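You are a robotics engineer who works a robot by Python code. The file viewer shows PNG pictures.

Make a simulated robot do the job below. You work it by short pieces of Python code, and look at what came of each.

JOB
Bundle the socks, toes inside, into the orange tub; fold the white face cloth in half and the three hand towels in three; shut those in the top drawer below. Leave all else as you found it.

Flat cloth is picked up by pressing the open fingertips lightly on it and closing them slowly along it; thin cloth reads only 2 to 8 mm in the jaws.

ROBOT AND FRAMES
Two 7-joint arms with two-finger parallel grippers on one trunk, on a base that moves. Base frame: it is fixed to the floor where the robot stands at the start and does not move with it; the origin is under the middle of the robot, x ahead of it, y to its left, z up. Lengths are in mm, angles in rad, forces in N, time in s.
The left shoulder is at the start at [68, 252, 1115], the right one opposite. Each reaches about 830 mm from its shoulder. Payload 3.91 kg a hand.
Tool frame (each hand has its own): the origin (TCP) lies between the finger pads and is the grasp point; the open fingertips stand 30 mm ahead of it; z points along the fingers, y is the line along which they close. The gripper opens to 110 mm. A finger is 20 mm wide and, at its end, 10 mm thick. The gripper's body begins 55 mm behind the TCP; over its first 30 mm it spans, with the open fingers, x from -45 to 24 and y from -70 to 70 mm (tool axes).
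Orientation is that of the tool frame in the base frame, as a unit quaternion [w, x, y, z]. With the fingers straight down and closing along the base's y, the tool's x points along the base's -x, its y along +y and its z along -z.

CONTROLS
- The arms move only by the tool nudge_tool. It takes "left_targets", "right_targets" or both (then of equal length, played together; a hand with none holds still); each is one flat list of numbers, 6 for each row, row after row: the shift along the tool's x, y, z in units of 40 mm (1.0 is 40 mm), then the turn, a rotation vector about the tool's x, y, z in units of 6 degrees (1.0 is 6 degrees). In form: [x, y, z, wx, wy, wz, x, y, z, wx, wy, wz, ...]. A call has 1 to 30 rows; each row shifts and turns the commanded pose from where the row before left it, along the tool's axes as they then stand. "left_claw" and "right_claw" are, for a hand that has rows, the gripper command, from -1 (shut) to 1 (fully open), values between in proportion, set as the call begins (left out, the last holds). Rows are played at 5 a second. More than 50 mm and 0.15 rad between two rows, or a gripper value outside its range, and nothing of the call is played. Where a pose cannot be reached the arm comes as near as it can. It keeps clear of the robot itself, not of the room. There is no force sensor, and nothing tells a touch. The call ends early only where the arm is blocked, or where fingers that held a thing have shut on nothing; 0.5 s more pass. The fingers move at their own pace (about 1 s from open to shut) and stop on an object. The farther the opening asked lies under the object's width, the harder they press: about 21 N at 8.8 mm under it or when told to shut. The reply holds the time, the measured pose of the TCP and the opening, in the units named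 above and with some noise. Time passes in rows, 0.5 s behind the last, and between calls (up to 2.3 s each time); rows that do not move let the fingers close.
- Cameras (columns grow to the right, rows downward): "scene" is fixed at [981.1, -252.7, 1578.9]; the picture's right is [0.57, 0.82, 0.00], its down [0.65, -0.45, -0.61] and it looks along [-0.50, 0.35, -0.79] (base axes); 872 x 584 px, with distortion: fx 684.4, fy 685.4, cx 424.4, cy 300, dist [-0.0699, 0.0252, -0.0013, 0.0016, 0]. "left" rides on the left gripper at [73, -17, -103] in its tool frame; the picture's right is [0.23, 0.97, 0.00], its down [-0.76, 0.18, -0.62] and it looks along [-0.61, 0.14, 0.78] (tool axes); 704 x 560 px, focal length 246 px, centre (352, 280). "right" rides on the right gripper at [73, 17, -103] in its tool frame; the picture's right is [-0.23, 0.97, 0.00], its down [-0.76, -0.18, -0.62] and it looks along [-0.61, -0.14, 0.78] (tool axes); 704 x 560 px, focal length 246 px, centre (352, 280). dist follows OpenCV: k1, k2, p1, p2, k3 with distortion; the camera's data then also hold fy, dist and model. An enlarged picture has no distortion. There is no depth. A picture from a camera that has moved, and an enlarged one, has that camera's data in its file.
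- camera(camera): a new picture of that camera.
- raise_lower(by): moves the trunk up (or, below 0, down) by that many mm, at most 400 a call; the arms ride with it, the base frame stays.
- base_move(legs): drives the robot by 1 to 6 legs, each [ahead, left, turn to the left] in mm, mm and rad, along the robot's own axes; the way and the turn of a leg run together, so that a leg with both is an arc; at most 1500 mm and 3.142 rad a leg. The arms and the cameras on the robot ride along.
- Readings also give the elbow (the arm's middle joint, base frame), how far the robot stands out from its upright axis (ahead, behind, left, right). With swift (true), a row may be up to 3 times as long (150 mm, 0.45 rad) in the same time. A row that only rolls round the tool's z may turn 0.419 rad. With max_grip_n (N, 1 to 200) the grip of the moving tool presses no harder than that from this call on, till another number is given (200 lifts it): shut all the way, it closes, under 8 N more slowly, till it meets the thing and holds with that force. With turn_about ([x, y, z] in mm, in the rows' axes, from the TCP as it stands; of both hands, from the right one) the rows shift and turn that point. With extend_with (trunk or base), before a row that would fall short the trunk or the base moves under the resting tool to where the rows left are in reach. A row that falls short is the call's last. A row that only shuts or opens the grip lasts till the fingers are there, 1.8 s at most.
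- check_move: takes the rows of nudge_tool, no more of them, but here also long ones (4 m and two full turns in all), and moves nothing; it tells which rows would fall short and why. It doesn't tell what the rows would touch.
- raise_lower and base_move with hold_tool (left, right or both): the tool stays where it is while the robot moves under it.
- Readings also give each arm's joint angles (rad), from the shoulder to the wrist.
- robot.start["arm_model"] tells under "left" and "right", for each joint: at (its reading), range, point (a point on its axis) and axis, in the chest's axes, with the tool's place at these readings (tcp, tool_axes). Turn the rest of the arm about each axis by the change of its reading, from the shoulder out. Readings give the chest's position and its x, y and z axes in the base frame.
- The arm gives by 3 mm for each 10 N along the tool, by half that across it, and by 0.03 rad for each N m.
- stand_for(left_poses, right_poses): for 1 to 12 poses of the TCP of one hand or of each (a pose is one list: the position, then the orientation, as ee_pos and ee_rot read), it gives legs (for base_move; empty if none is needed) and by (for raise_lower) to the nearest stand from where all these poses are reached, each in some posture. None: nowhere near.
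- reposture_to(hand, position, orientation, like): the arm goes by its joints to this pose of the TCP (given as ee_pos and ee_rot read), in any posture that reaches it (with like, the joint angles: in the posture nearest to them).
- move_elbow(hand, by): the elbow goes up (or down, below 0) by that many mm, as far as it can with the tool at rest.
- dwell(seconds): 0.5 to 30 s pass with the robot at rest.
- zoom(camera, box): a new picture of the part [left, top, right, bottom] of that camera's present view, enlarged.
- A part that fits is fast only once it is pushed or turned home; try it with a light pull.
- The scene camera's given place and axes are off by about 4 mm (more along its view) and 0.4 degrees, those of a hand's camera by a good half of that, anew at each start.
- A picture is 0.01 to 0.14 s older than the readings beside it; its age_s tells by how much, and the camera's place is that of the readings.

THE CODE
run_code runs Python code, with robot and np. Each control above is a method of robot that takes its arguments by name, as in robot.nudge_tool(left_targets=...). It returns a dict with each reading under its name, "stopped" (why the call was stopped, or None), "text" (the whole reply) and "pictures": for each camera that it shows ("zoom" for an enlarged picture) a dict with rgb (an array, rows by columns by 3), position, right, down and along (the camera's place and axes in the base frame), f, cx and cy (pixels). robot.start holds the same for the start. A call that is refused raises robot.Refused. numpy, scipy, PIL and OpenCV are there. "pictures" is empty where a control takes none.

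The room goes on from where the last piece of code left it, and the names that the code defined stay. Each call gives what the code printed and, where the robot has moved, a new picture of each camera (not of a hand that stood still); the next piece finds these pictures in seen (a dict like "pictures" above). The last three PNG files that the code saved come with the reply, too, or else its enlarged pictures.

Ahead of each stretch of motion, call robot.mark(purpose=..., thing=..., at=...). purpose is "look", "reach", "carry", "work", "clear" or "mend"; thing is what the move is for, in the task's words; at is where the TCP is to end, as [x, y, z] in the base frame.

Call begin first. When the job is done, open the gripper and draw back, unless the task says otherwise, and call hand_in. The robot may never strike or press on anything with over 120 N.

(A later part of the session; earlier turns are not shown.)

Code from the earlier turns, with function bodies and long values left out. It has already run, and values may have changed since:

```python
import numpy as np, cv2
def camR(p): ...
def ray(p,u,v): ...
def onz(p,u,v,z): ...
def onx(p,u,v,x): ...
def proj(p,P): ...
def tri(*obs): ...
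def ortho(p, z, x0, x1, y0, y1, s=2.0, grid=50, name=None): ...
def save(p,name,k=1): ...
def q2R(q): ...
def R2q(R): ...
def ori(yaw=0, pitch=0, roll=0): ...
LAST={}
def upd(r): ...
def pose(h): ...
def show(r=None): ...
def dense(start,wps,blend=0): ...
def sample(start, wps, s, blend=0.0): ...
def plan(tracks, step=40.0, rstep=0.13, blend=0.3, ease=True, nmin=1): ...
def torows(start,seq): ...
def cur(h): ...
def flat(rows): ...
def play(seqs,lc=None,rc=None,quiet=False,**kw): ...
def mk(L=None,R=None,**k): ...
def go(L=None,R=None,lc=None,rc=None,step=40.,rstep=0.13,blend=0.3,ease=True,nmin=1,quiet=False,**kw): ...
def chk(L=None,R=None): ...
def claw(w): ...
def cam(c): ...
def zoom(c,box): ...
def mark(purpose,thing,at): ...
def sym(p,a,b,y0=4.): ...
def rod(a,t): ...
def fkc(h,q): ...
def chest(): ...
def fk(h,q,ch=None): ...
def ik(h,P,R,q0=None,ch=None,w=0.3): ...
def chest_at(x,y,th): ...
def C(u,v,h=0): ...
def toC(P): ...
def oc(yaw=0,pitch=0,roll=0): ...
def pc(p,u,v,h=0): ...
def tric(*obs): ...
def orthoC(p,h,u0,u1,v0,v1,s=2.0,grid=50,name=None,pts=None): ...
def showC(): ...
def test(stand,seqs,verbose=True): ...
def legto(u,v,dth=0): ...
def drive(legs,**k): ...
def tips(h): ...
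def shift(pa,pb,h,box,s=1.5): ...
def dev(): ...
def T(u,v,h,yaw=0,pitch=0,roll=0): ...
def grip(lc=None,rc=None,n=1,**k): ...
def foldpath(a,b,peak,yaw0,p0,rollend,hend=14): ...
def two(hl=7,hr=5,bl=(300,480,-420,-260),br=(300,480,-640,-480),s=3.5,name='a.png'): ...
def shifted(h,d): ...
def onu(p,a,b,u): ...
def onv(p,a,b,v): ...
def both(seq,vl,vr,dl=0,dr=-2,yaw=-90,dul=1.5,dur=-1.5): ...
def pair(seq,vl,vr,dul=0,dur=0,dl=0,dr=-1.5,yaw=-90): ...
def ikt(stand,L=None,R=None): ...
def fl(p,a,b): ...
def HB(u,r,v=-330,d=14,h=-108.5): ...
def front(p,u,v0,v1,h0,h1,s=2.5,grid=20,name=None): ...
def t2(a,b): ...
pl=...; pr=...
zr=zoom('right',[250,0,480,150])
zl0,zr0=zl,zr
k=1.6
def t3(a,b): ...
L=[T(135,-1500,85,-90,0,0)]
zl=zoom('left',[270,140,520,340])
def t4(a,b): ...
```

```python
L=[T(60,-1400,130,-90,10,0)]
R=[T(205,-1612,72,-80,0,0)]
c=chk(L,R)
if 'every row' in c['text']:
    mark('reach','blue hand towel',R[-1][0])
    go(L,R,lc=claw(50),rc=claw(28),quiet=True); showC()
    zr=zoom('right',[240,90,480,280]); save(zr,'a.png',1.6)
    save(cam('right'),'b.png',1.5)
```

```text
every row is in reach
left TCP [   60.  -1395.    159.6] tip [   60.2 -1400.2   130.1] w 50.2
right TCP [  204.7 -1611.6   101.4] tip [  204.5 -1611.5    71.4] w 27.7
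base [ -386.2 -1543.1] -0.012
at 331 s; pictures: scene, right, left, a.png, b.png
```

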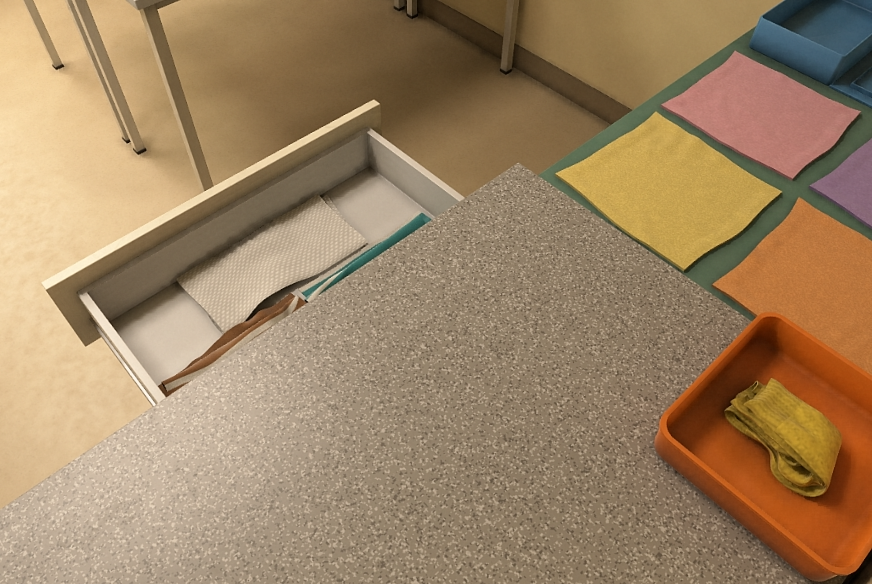

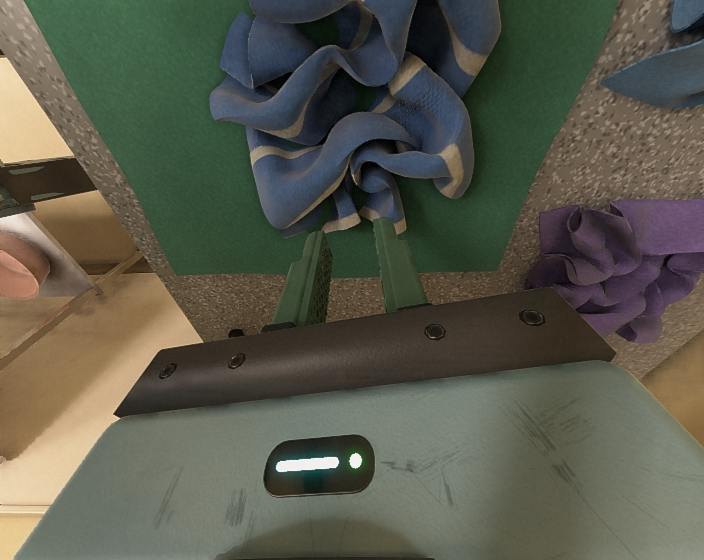

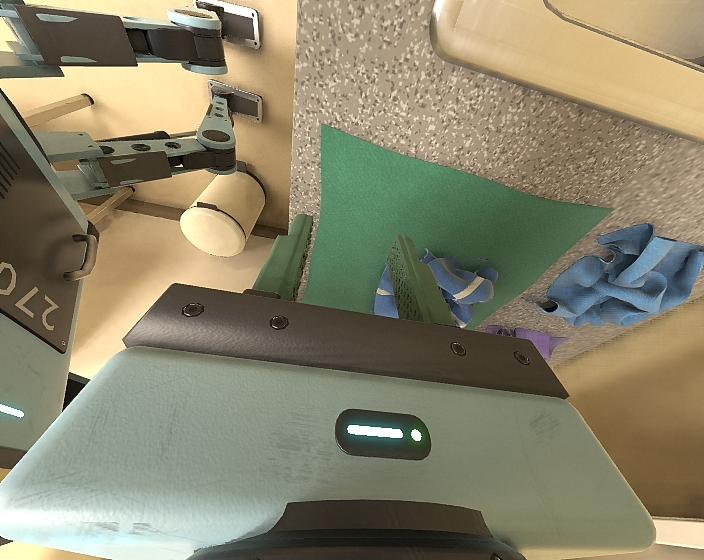

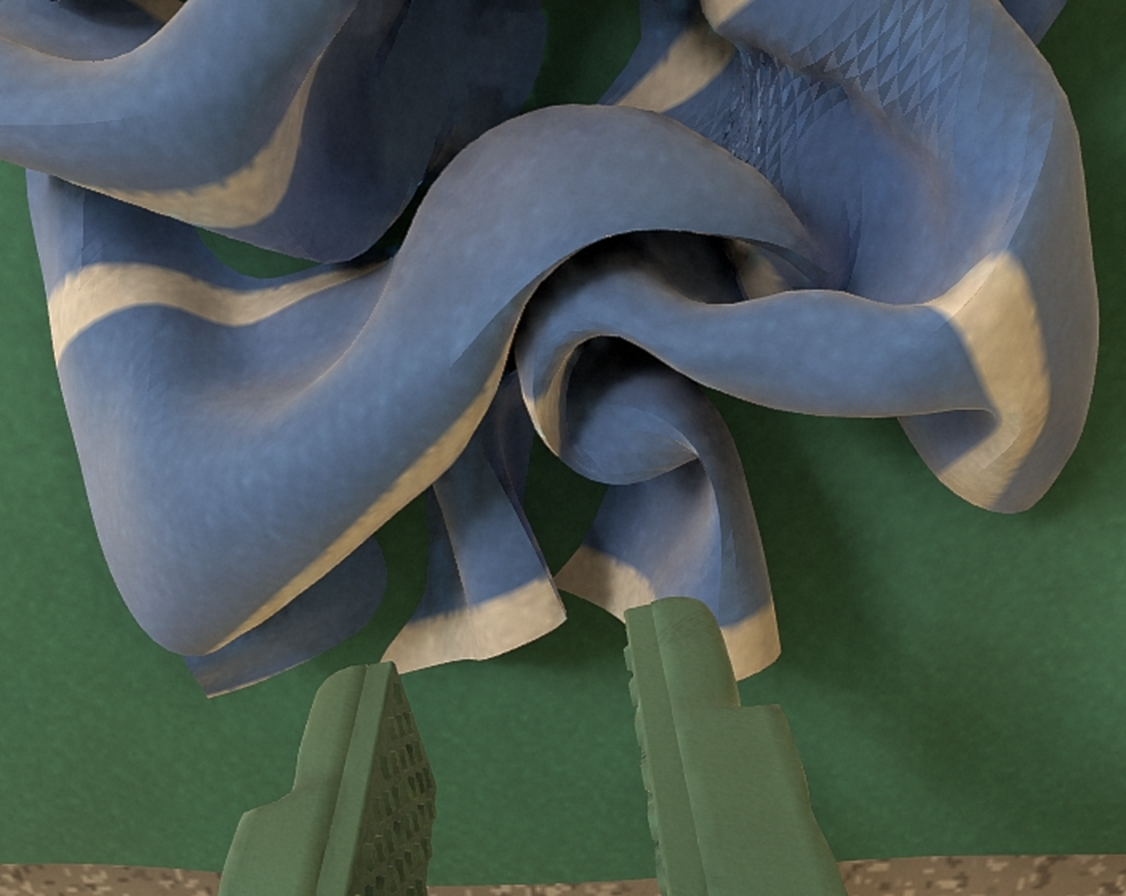

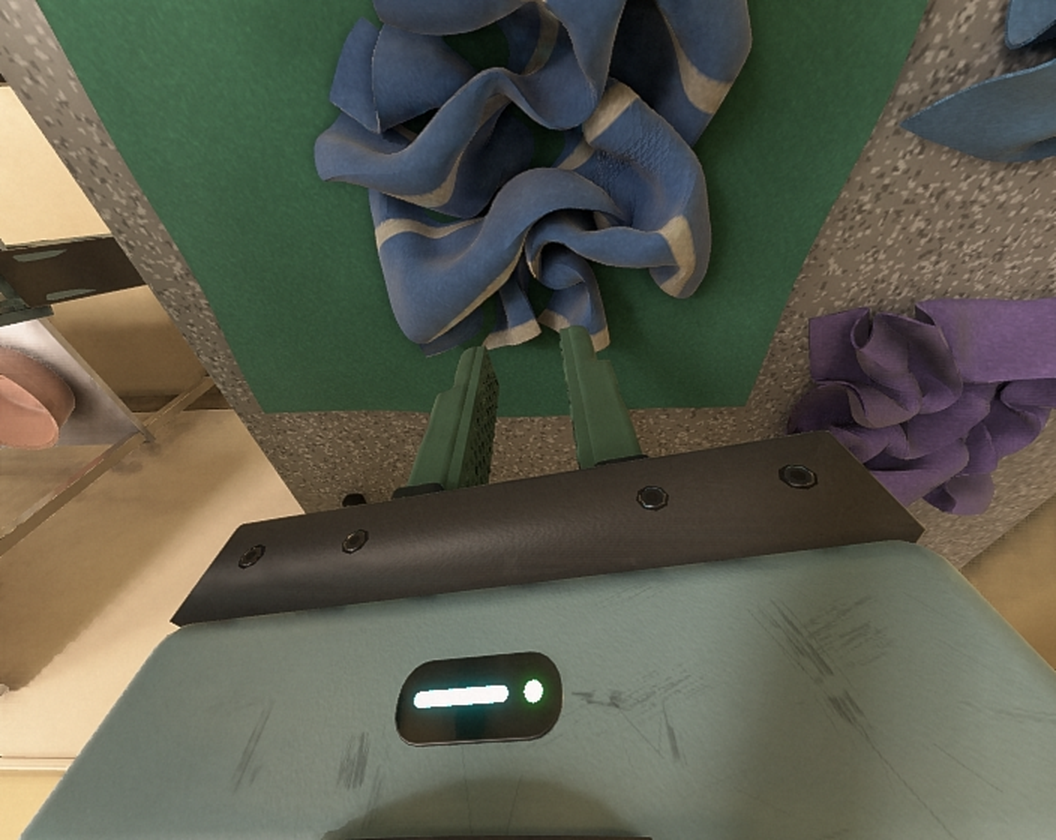

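```python
zr2=zoom('right',[190,0,350,130]); save(zr2,'a.png',1.6)
def t5(a,b): return tric((zr0,a[0]/k,a[1]/k),(zr,b[0]/k,b[1]/k))
print('A far',t5((608,375),(566,617)),'A near',t5((530,460),(480,660)),'B top',t5((815,318),(779,660)),'A in',t5((457,240),(433,487)))
def t6(a,b): return tric((zl0,a[0]/k,a[1]/k),(zr,b[0]/k,b[1]/k))
print('A far',t6((478,745),(566,617)),'A near',t6((415,757),(480,660)),'Bvalley',t6((473,680),(556,577)),'B',t6((625,805),(779,660)))
```

```text
A far (array([  210.6, -1617.6,    30. ]), [0.2, 0.2]) A near (array([  195.3, -1626.1,    26.6]), [0.1, 0.1]) B top (array([  242.3, -1618.7,    46.3]), [0.1, 0.1]) A in (array([  190.4, -1595.3,    29.5]), [0.7, 0.7])
A far (array([  209.9, -1615.9,    34.4]), [0.6, 0.6]) A near (array([  196.3, -1622.1,    34.3]), [0.2, 0.2]) Bvalley (array([  209.7, -1618.2,    10.9]), [1.0, 1.0]) B (array([  242.1, -1618.9,    45.9]), [0.1, 0.1])
at 331 s; pictures: a.png
```

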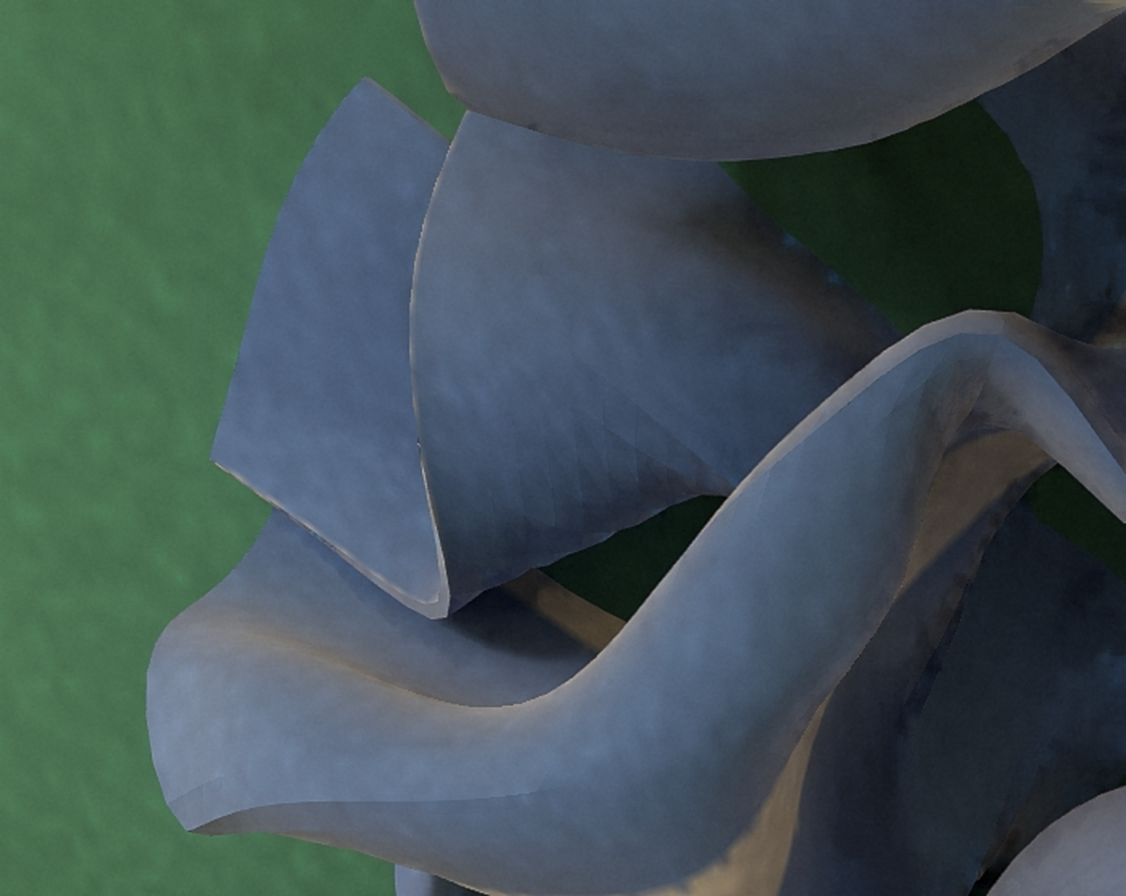

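```python
def t7(a,b): return tric((zl,a[0]/k,a[1]/k),(zr2,b[0]/k,b[1]/k))
print('P2',t7((325,370),(212,460)),'low1',t7((443,281),(366,78)),'ridge1',t7((412,456),(443,617)),'ridge2',t7((511,367),(455,100)),'in',t7((510,448),(725,495)),'side',t7((279,516),(187,830)))
```

```text
P2 (array([  130.3, -1523.4,    13.4]), [0.4, 0.4]) low1 (array([  149.4, -1501.8,     9.2]), [0.8, 0.8]) ridge1 (array([  150.2, -1534.6,    21.6]), [0.5, 0.5]) ridge2 (array([  162.3, -1506.9,    30.9]), [0.5, 0.5]) in (array([  172.6, -1529.6,    15.4]), [2.3, 2.3]) side (array([  126.4, -1547.9,    31.5]), [0.0, 0.0])
at 331 s; pictures: none, as the robot has not moved
```

```python
R=[T(201,-1613,45,-81,0,0),T(201,-1613,16,-81,0,0)]
mark('reach','blue hand towel',R[-1][0])
go(R=R,step=15,quiet=True); showC(); print(dev())
zr=zoom('right',[270,130,450,275]); save(zr,'a.png',1.4)
```

```text
left TCP [   60.4 -1395.2   159.2] tip [   60.5 -1400.3   129.6] w 50.2
right TCP [  200.9 -1613.3    46.1] tip [  200.8 -1613.3    16.1] w 27.7
base [ -386.2 -1543.1] -0.012
{'left': array([ 0.4, -0.4, -0.3]), 'right': array([-0.1, -0.3,  0.1])}
at 332 s; pictures: scene, right, a.png
```

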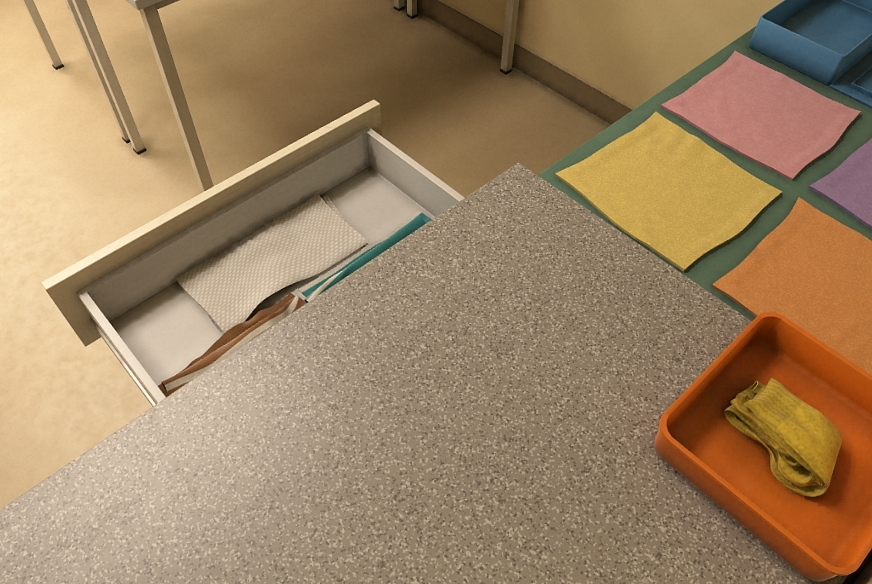

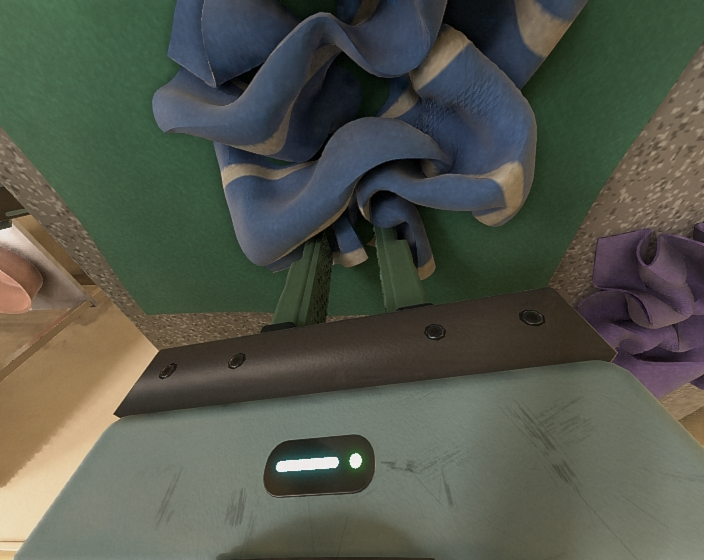

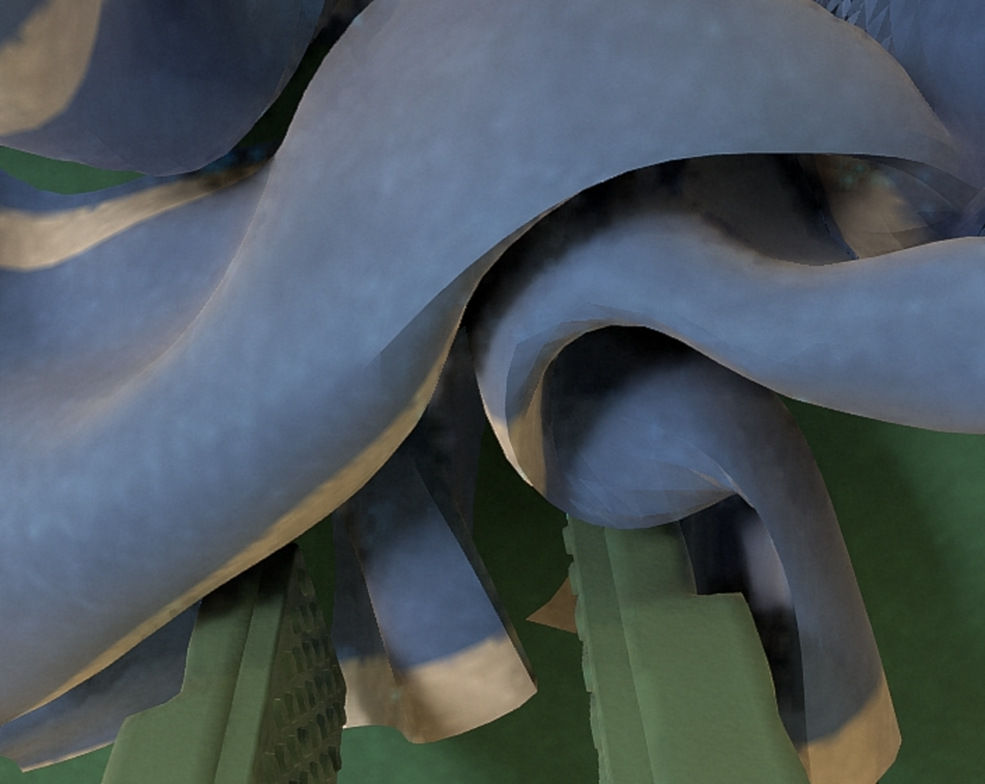

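```python
grip(rc=-1,max_grip_n=20)
if LAST['right_gripper_width']>1.0:
    R=[T(195,-1605,90,-75,0,0),T(175,-1580,200,-50,0,0)]
    mark('carry','blue hand towel',R[-1][0])
    go(R=R,step=22,quiet=True); showC()
    pl=cam('left'); print('green corners',pc(pl,322,124,3),pc(pl,613,208,3))
```

```text
grip 50.2 8.4 None 333.3
left TCP [   60.3 -1395.1   159.2] tip [   60.5 -1400.2   129.6] w 50.2
right TCP [  174.6 -1580.3   230.5] tip [  174.6 -1580.3   200.5] w 2.9
base [ -386.2 -1543.1] -0.012
green corners [   23.49236578 -1381.32820647     3.        ] [  341.09503827 -1386.86827017     3.        ]
at 336 s; pictures: scene, right
```

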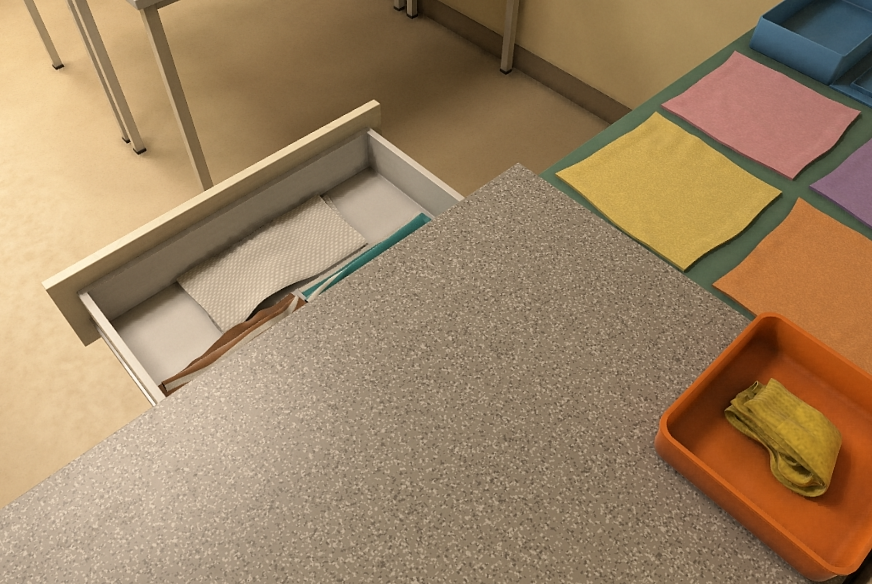

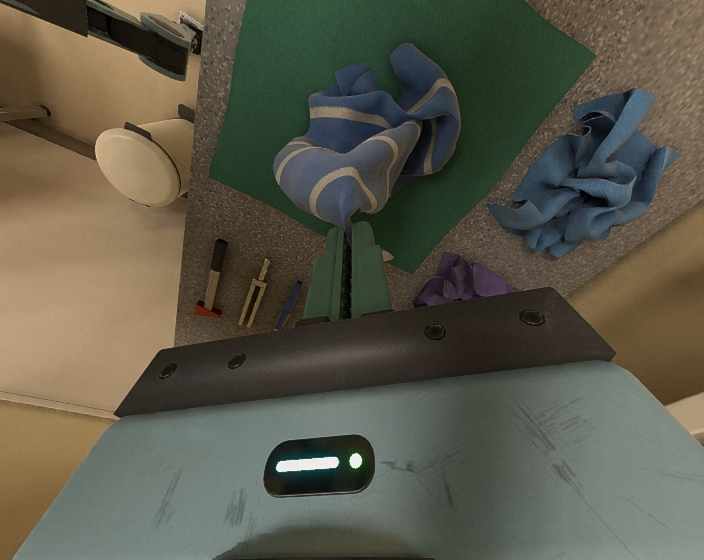

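```python
R=[T(170,-1590,330,-25,15,10),T(150,-1610,435,0,50,0)]
L=[T(90,-1410,190,-90,40,0),T(140,-1440,250,-90,70,0)]
c=chk(L,R)
if 'every row' in c['text']:
    mark('carry','blue hand towel',R[-1][0])
    go(L,R,step=32,quiet=True); showC(); show()
    pl=cam('left'); save(pl,'a.png',1.5)
```

```text
right hand would fall short: row 2 (row 2: the arm would meet the robot's body; short by 40.0 mm and 0.279 rad; the last pose is in reach with the trunk moved by 50.0 mm; with extend_with the robot looks for a place from which the rows are in reach)
at 336 s; pictures: scene
```

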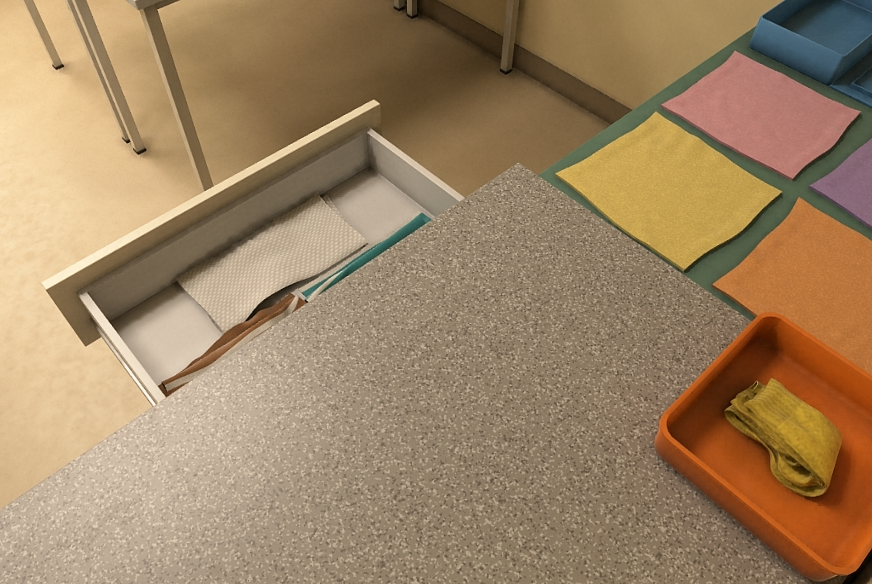

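```python
R=[T(185,-1600,335,-25,15,10),T(190,-1650,435,0,48,0)]
L=[T(100,-1420,190,-90,40,0),T(175,-1480,250,-90,70,0)]
c=chk(L,R)
if 'every row' in c['text']:
    mark('carry','blue hand towel',R[-1][0])
    go(L,R,step=32,quiet=True); showC(); show()
    pl=cam('left'); save(pl,'a.png',1.5)
```

```text
every row is in reach
OFF left [-43.6  21.7 -25. ] 0.282
OFF right [ -0.2  26.6 -48.9] 0.36
STOPPED stopped in row 9 (right hand): the arm was blocked; the commanded pose is now the measured one
t: 338.6
left_ee_pos: [753.3, -1098.6, 1144.3]
left_ee_rot: [0.341, 0.586, 0.672, -0.298]
left_gripper_width: 50.2
left_joint angles: [2.108, 0.827, -1.196, 1.686, 2.218, -1.21, -0.665]
left_elbow: [506.9, -775.0, 1134.9]
right_ee_pos: [816.2, -1291.1, 1315.2]
right_ee_rot: [0.269, 0.042, 0.961, 0.048]
right_gripper_width: 2.9
right_joint angles: [2.768, 0.257, -1.484, 1.215, -1.48, 1.73, -1.955]
right_elbow: [609.0, -1554.0, 1328.9]
left joints allow a turn about the tool's z of: [2.443, -4.014]
right joints allow a turn about the tool's z of: [4.887, -1.047]
trunk travel left (down, up): [-379.0, 135.0]
robot x, y, heading: [253.2, -1286.6, 0.124]
stands out: [580.0, 300.0, 560.0, 380.0]
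chest position: [304.3, -1281.0, 1124.8]
chest axes: [[0.8714, 0.108, -0.4785], [-0.1234, 0.9924, -0.0006], [0.4748, 0.0596, 0.8781]]
stopped in row 9 (right hand): the arm was blocked; the commanded p
left TCP [  134.8 -1424.4   235.3] tip [  134.8 -1448.6   217.6] w 50.2
right TCP [  171.1 -1623.6   406.2] tip [  186.8 -1623.7   380.7] w 2.9
base [ -386.2 -1543.1] -0.012
left [  753.3 -1098.6  1144.3] z [ 0.11 -0.8  -0.59] y [ 0.99  0.14 -0.  ] w 50.2 q [2.108, 0.827, -1.196, 1.686, 2.218, -1.21, -0.665] elb [506.9, -775.0, 1134.9]
right [  816.2 -1291.1  1315.2] z [ 0.52  0.07 -0.85] y [0.05 0.99 0.11] w 2.9 q [2.768, 0.257, -1.484, 1.215, -1.48, 1.73, -1.955] elb [609.0, -1554.0, 1328.9]
t 338.6 stopped stopped in row 9 (right hand): the arm was blocked; the commanded pose is now the measured one base [253.2, -1286.6, 0.124] chest [304.3, -1281.0, 1124.8] trunk [-379.0, 135.0]
at 339 s; pictures: scene, right, left, a.png
```

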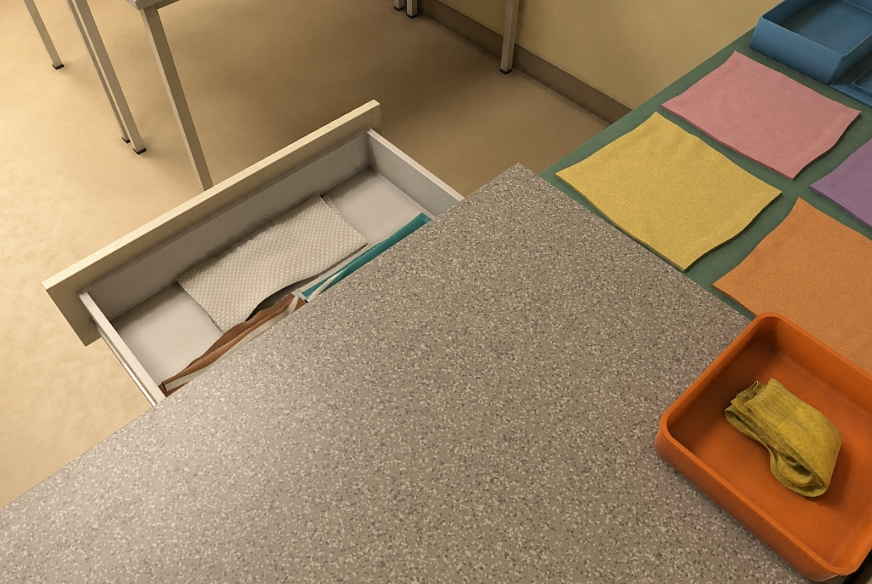

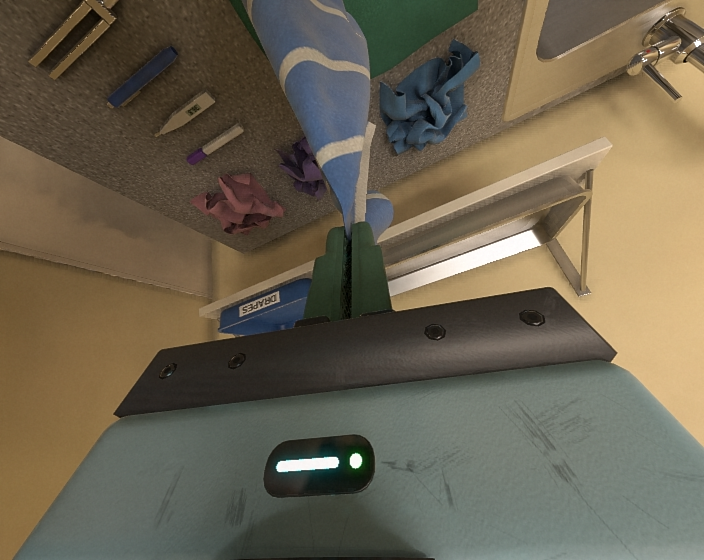

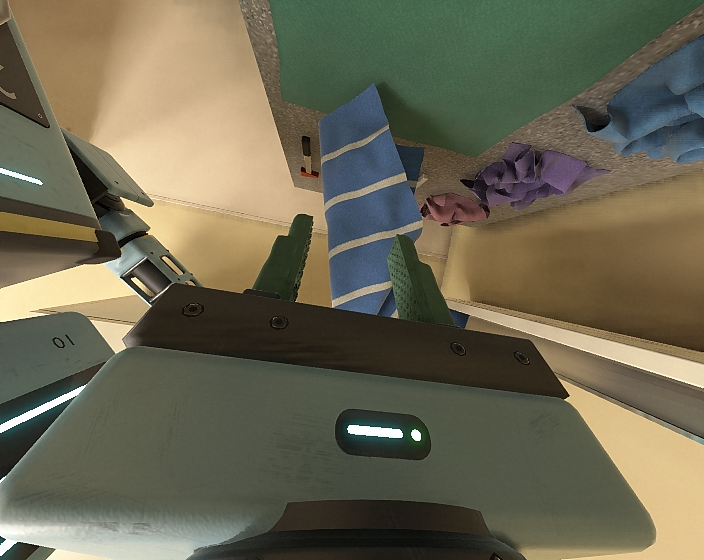

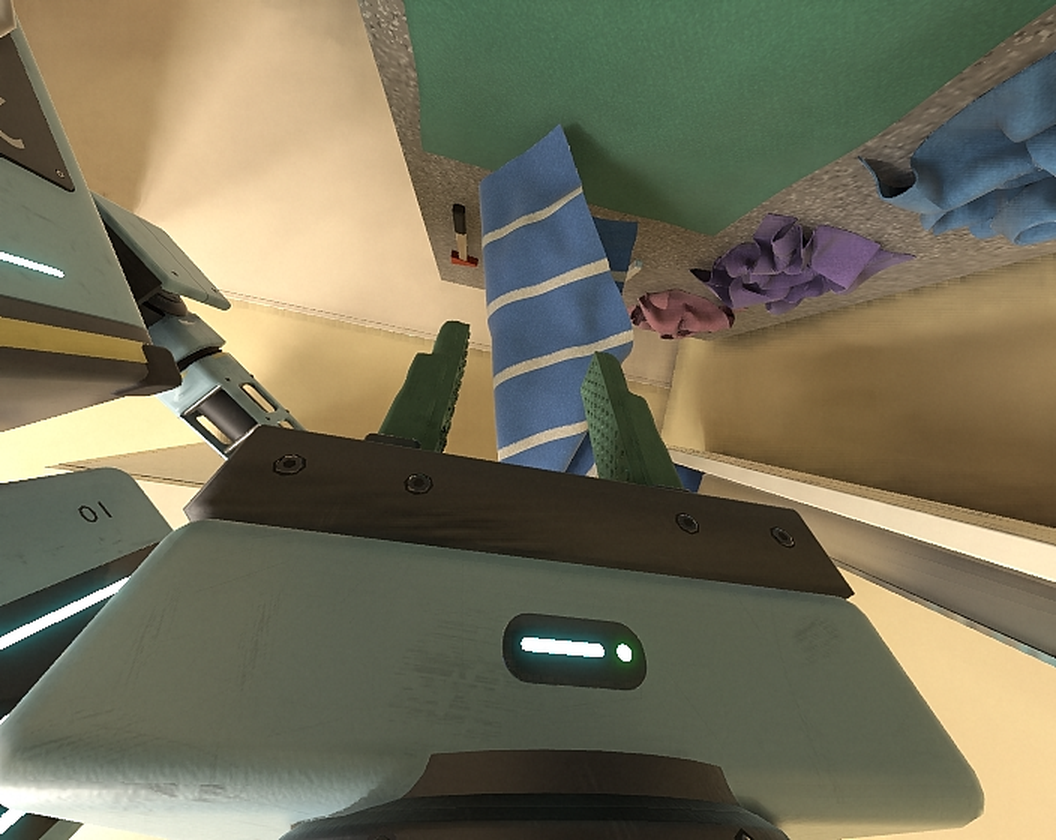

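```python
p,M,pts=fk('right',np.array(LAST['right_joint angles']))
print([toC(x).round(0).tolist() for x in pts])
zl=zoom('left',[300,70,480,330]); save(zl,'a.png',1.5)
zr=zoom('right',[240,0,440,250]); save(zr,'b.png',1.5)
zl2=zoom('left',[0,130,260,460]); save(zl2,'c.png',1.3)
```

```text
[[-319.0, -1727.0, 206.0], [-320.0, -1797.0, 206.0], [-247.0, -1823.0, 269.0], [-70.0, -1855.0, 420.0], [-12.0, -1793.0, 478.0], [71.0, -1624.0, 568.0], [100.0, -1624.0, 521.0]]
at 342 s; pictures: a.png, b.png, c.png
```

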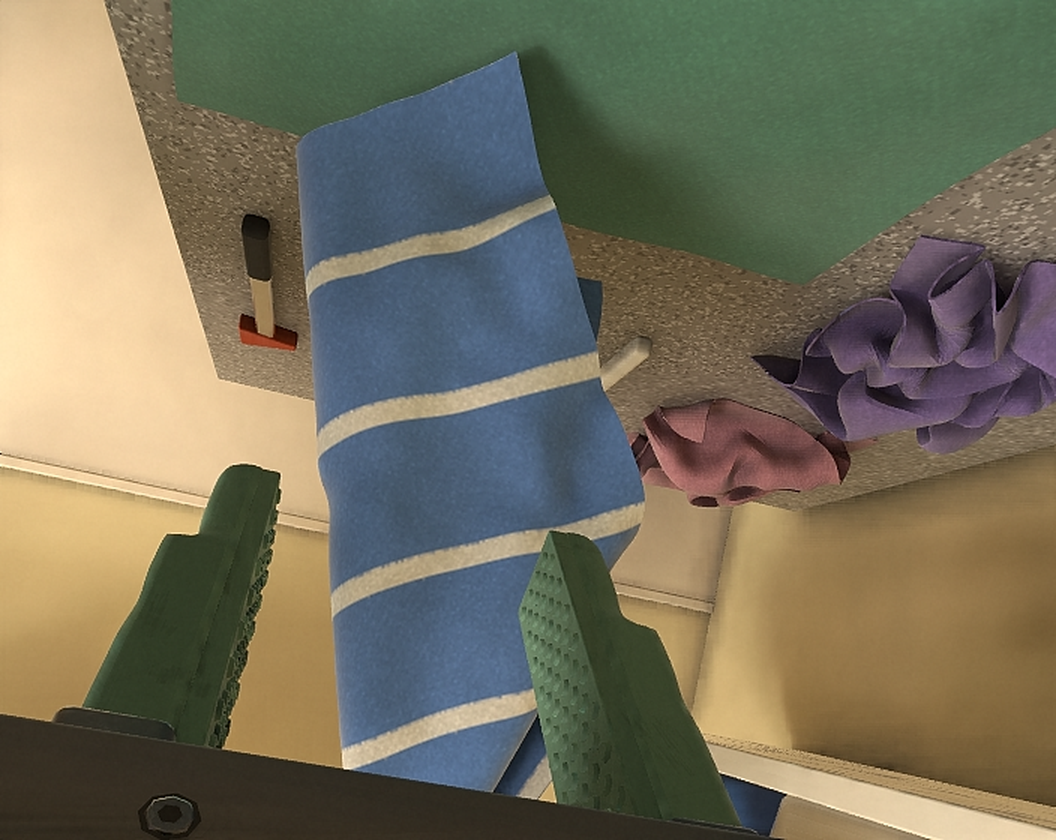

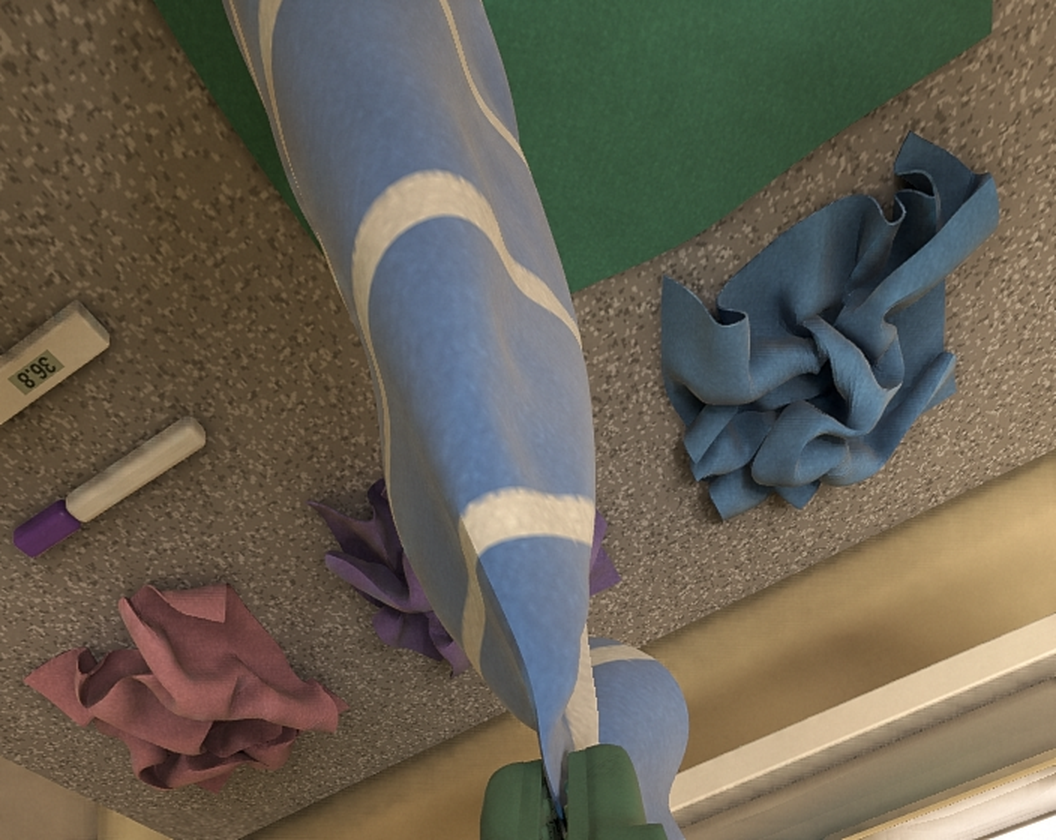

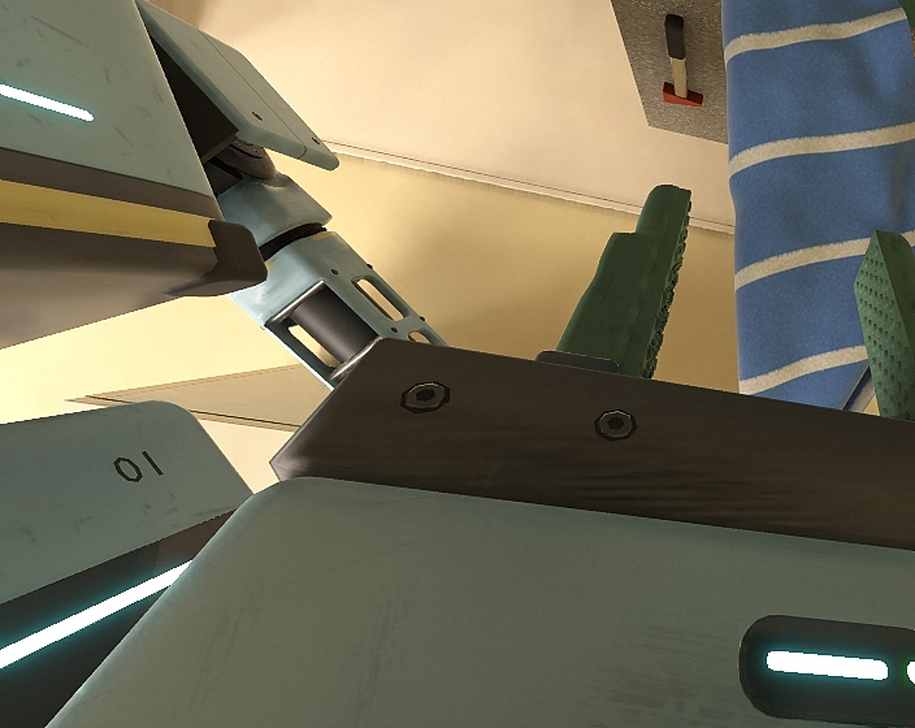

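```python
R=[T(244,-1626,418,0,52,0)]
L=[T(200,-1450,240,-90,62,0)]
c=chk(L,R)
if 'every row' in c['text']:
    mark('carry','blue hand towel',C(155,-385,436))
    r=go(L,R,step=25,rstep=0.1,quiet=True); showC()
    if not r.get('bad'):
        pl=cam('left'); save(pl,'a.png',1.3)
```

```text
every row is in reach
OFF right [-4.6 10.1  1.1] 0.012
STOPPED None
t: 346.7
left_ee_pos: [819.3, -1089.5, 1163.4]
left_ee_rot: [0.391, 0.563, 0.643, -0.34]
left_gripper_width: 50.2
left_joint angles: [2.077, 0.675, -1.152, 1.358, 2.293, -1.246, -0.852]
left_elbow: [543.0, -810.0, 1130.1]
right_ee_pos: [860.8, -1276.7, 1346.6]
right_ee_rot: [0.44, -0.062, 0.895, 0.025]
right_gripper_width: 2.9
right_joint angles: [2.738, 0.278, -1.475, 1.279, -1.798, 1.525, -2.155]
right_elbow: [615.0, -1560.0, 1322.3]
left joints allow a turn about the tool's z of: [2.269, -4.189]
right joints allow a turn about the tool's z of: [5.411, -0.873]
trunk travel left (down, up): [-379.0, 135.0]
robot x, y, heading: [253.2, -1286.5, 0.124]
stands out: [640.0, 300.0, 520.0, 380.0]
chest position: [301.0, -1275.2, 1125.6]
chest axes: [[0.8733, 0.1056, -0.4756], [-0.1235, 0.9923, -0.0063], [0.4713, 0.0642, 0.8797]]
left TCP [  201.4 -1424.3   254.4] tip [  201.4 -1450.9   240.5] w 50.2
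right TCP [  217.2 -1615.4   437.6] tip [  240.9 -1615.6   419.3] w 2.9
base [ -386.1 -1543. ] -0.012
at 347 s; pictures: scene, right, left
```

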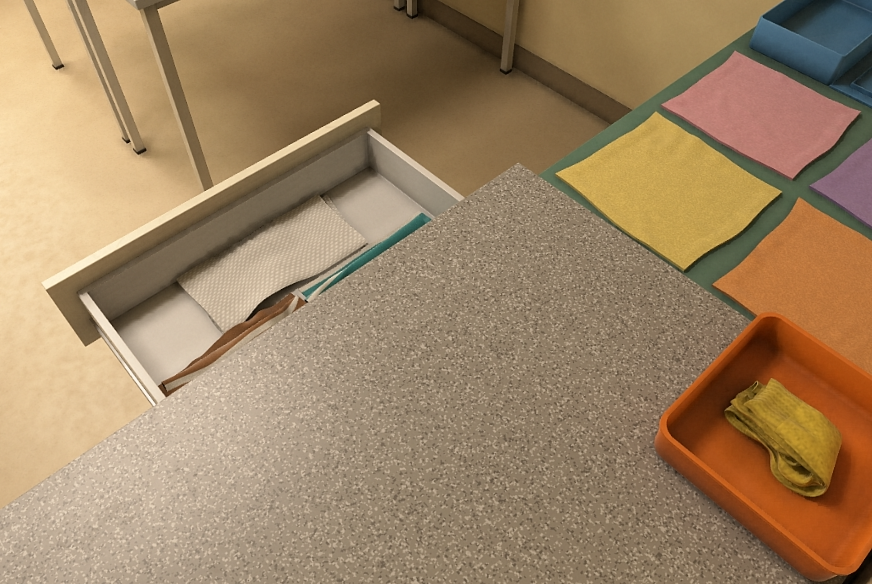

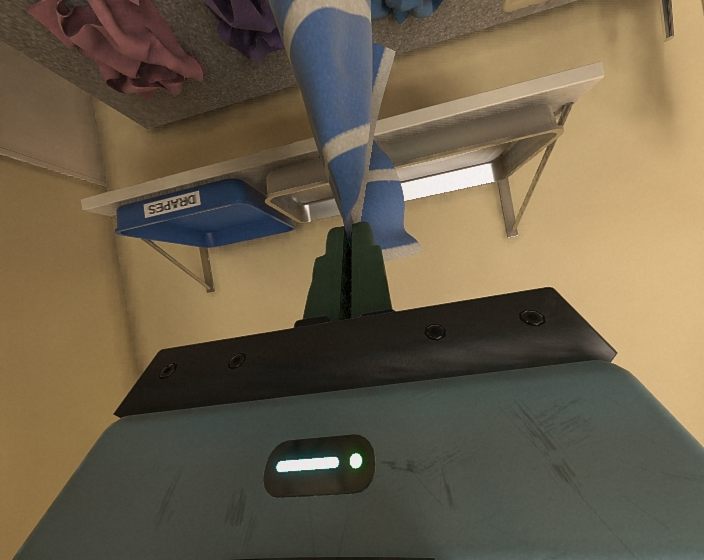

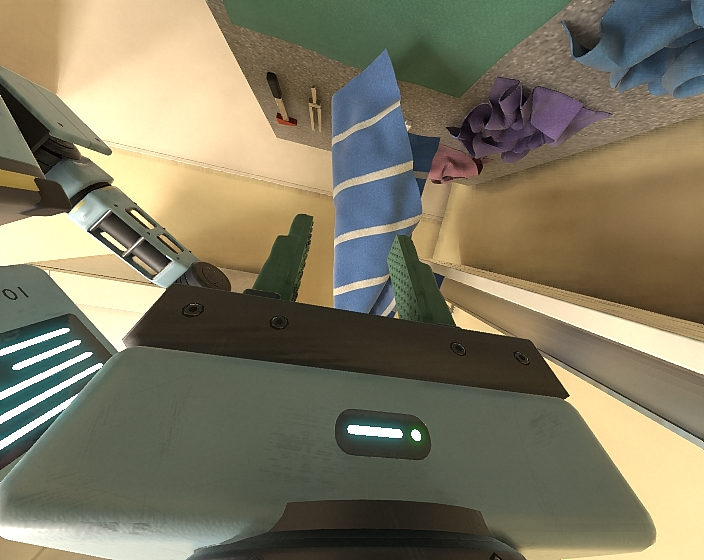

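```python
print(toC(LAST['right_elbow']))
mark('carry','blue hand towel',C(150,-372,436))
l1=[0.,200.,0.]; a=legto(-457,-1000); b=legto(-457,-290)
l2=[a[0],a[1]-200,0.]; l3=[b[0]-a[0],b[1]-a[1],b[2]]
drive([l1,l2,l3]); show()
s=cam('scene'); save(s,'s.png',1.5)
```

```text
[  -64.64670057 -1862.86335895   413.3       ]
None
left TCP [ 129.2 -192.7  253.4] tip [ 129.6 -219.2  239.3] w 50.2
right TCP [ 149.1 -387.8  435.8] tip [ 172.8 -387.6  417.4] w 2.9
base [-457.1 -315.4] -0.002
[65.5, -70.2, 1125.5] [640.0, 300.0, 520.0, 390.0]
left [ 581.3  121.  1162.4] z [ 0.13 -0.87 -0.47] y [0.99 0.15 0.  ] w 50.2 q [2.077, 0.675, -1.152, 1.361, 2.292, -1.246, -0.85] elb [298.0, 403.9, 1130.0]
right [ 627.4  -69.6 1344.8] z [ 0.78  0.11 -0.61] y [-0.14  0.99  0.  ] w 2.9 q [2.737, 0.284, -1.473, 1.281, -1.798, 1.525, -2.155] elb [379.0, -347.9, 1321.1]
t 358.2 stopped None base [16.9, -79.8, 0.134] chest [65.5, -70.2, 1125.5] trunk [-380.0, 134.0]
at 358 s; pictures: scene, right, left, s.png
```

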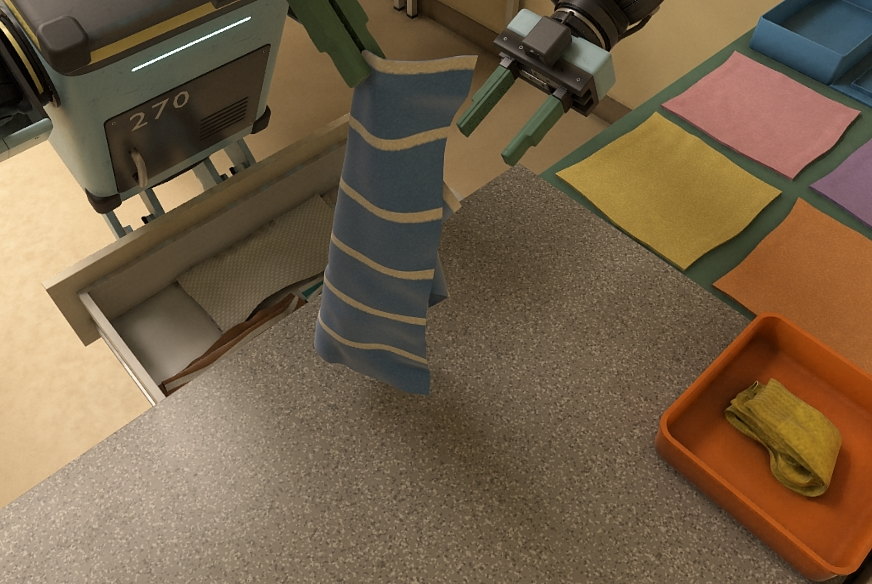

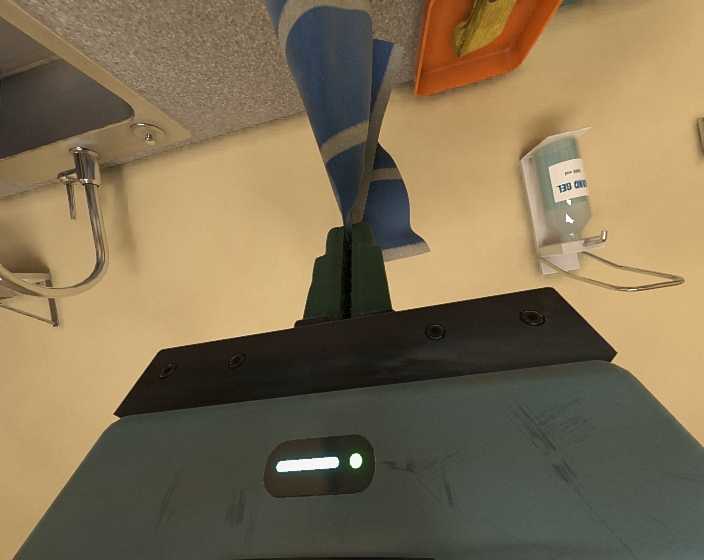

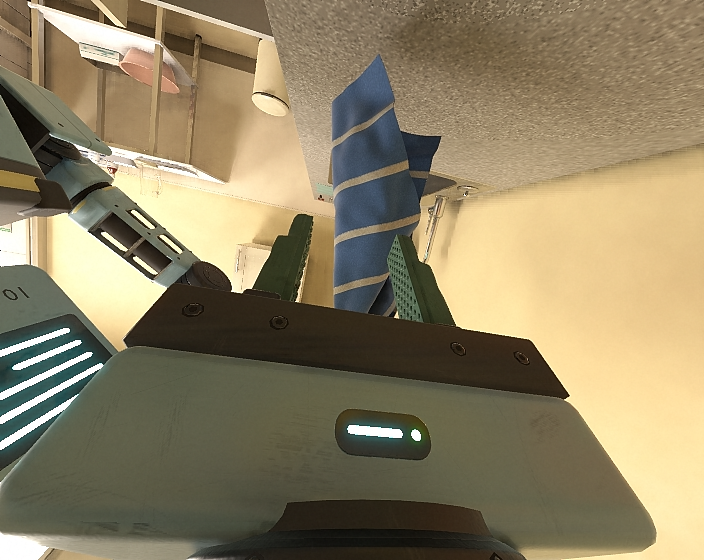

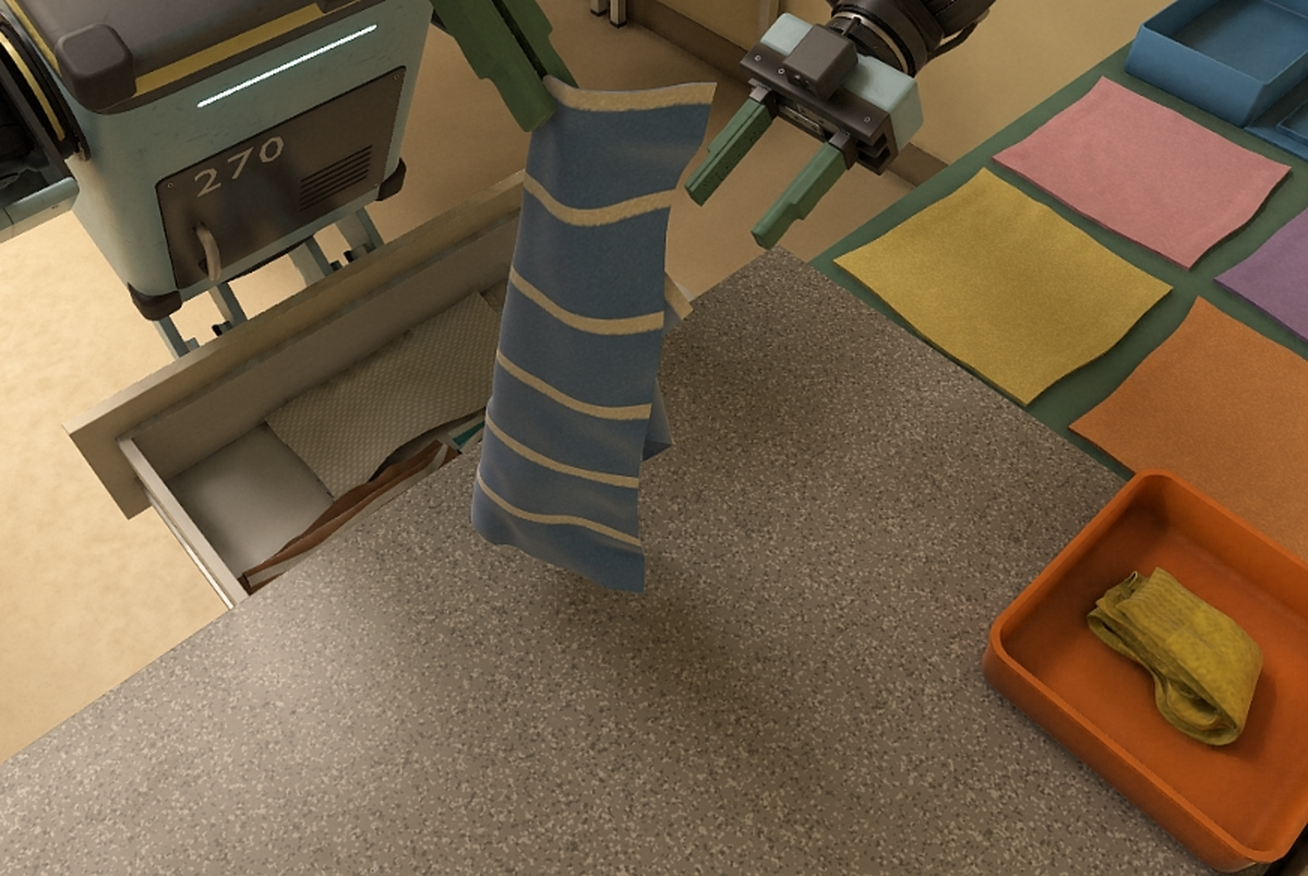

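```python
zs=zoom('scene',[330,20,530,230]); save(zs,'a.png',1.3)
zr=zoom('right',[320,25,470,275]); save(zr,'b.png',1.5)
pr=cam('right')
print('H1',tric((s,476.5,55.5),(pr,430,251)),'H2',tric((s,462,207),(pr,403,45)))
```

```text
H1 (array([ 216.3, -336.6,  428.4]), [2.4, 2.4]) H2 (array([ 205.5, -330.5,  282. ]), [0.9, 0.9])
at 361 s; pictures: a.png, b.png
```

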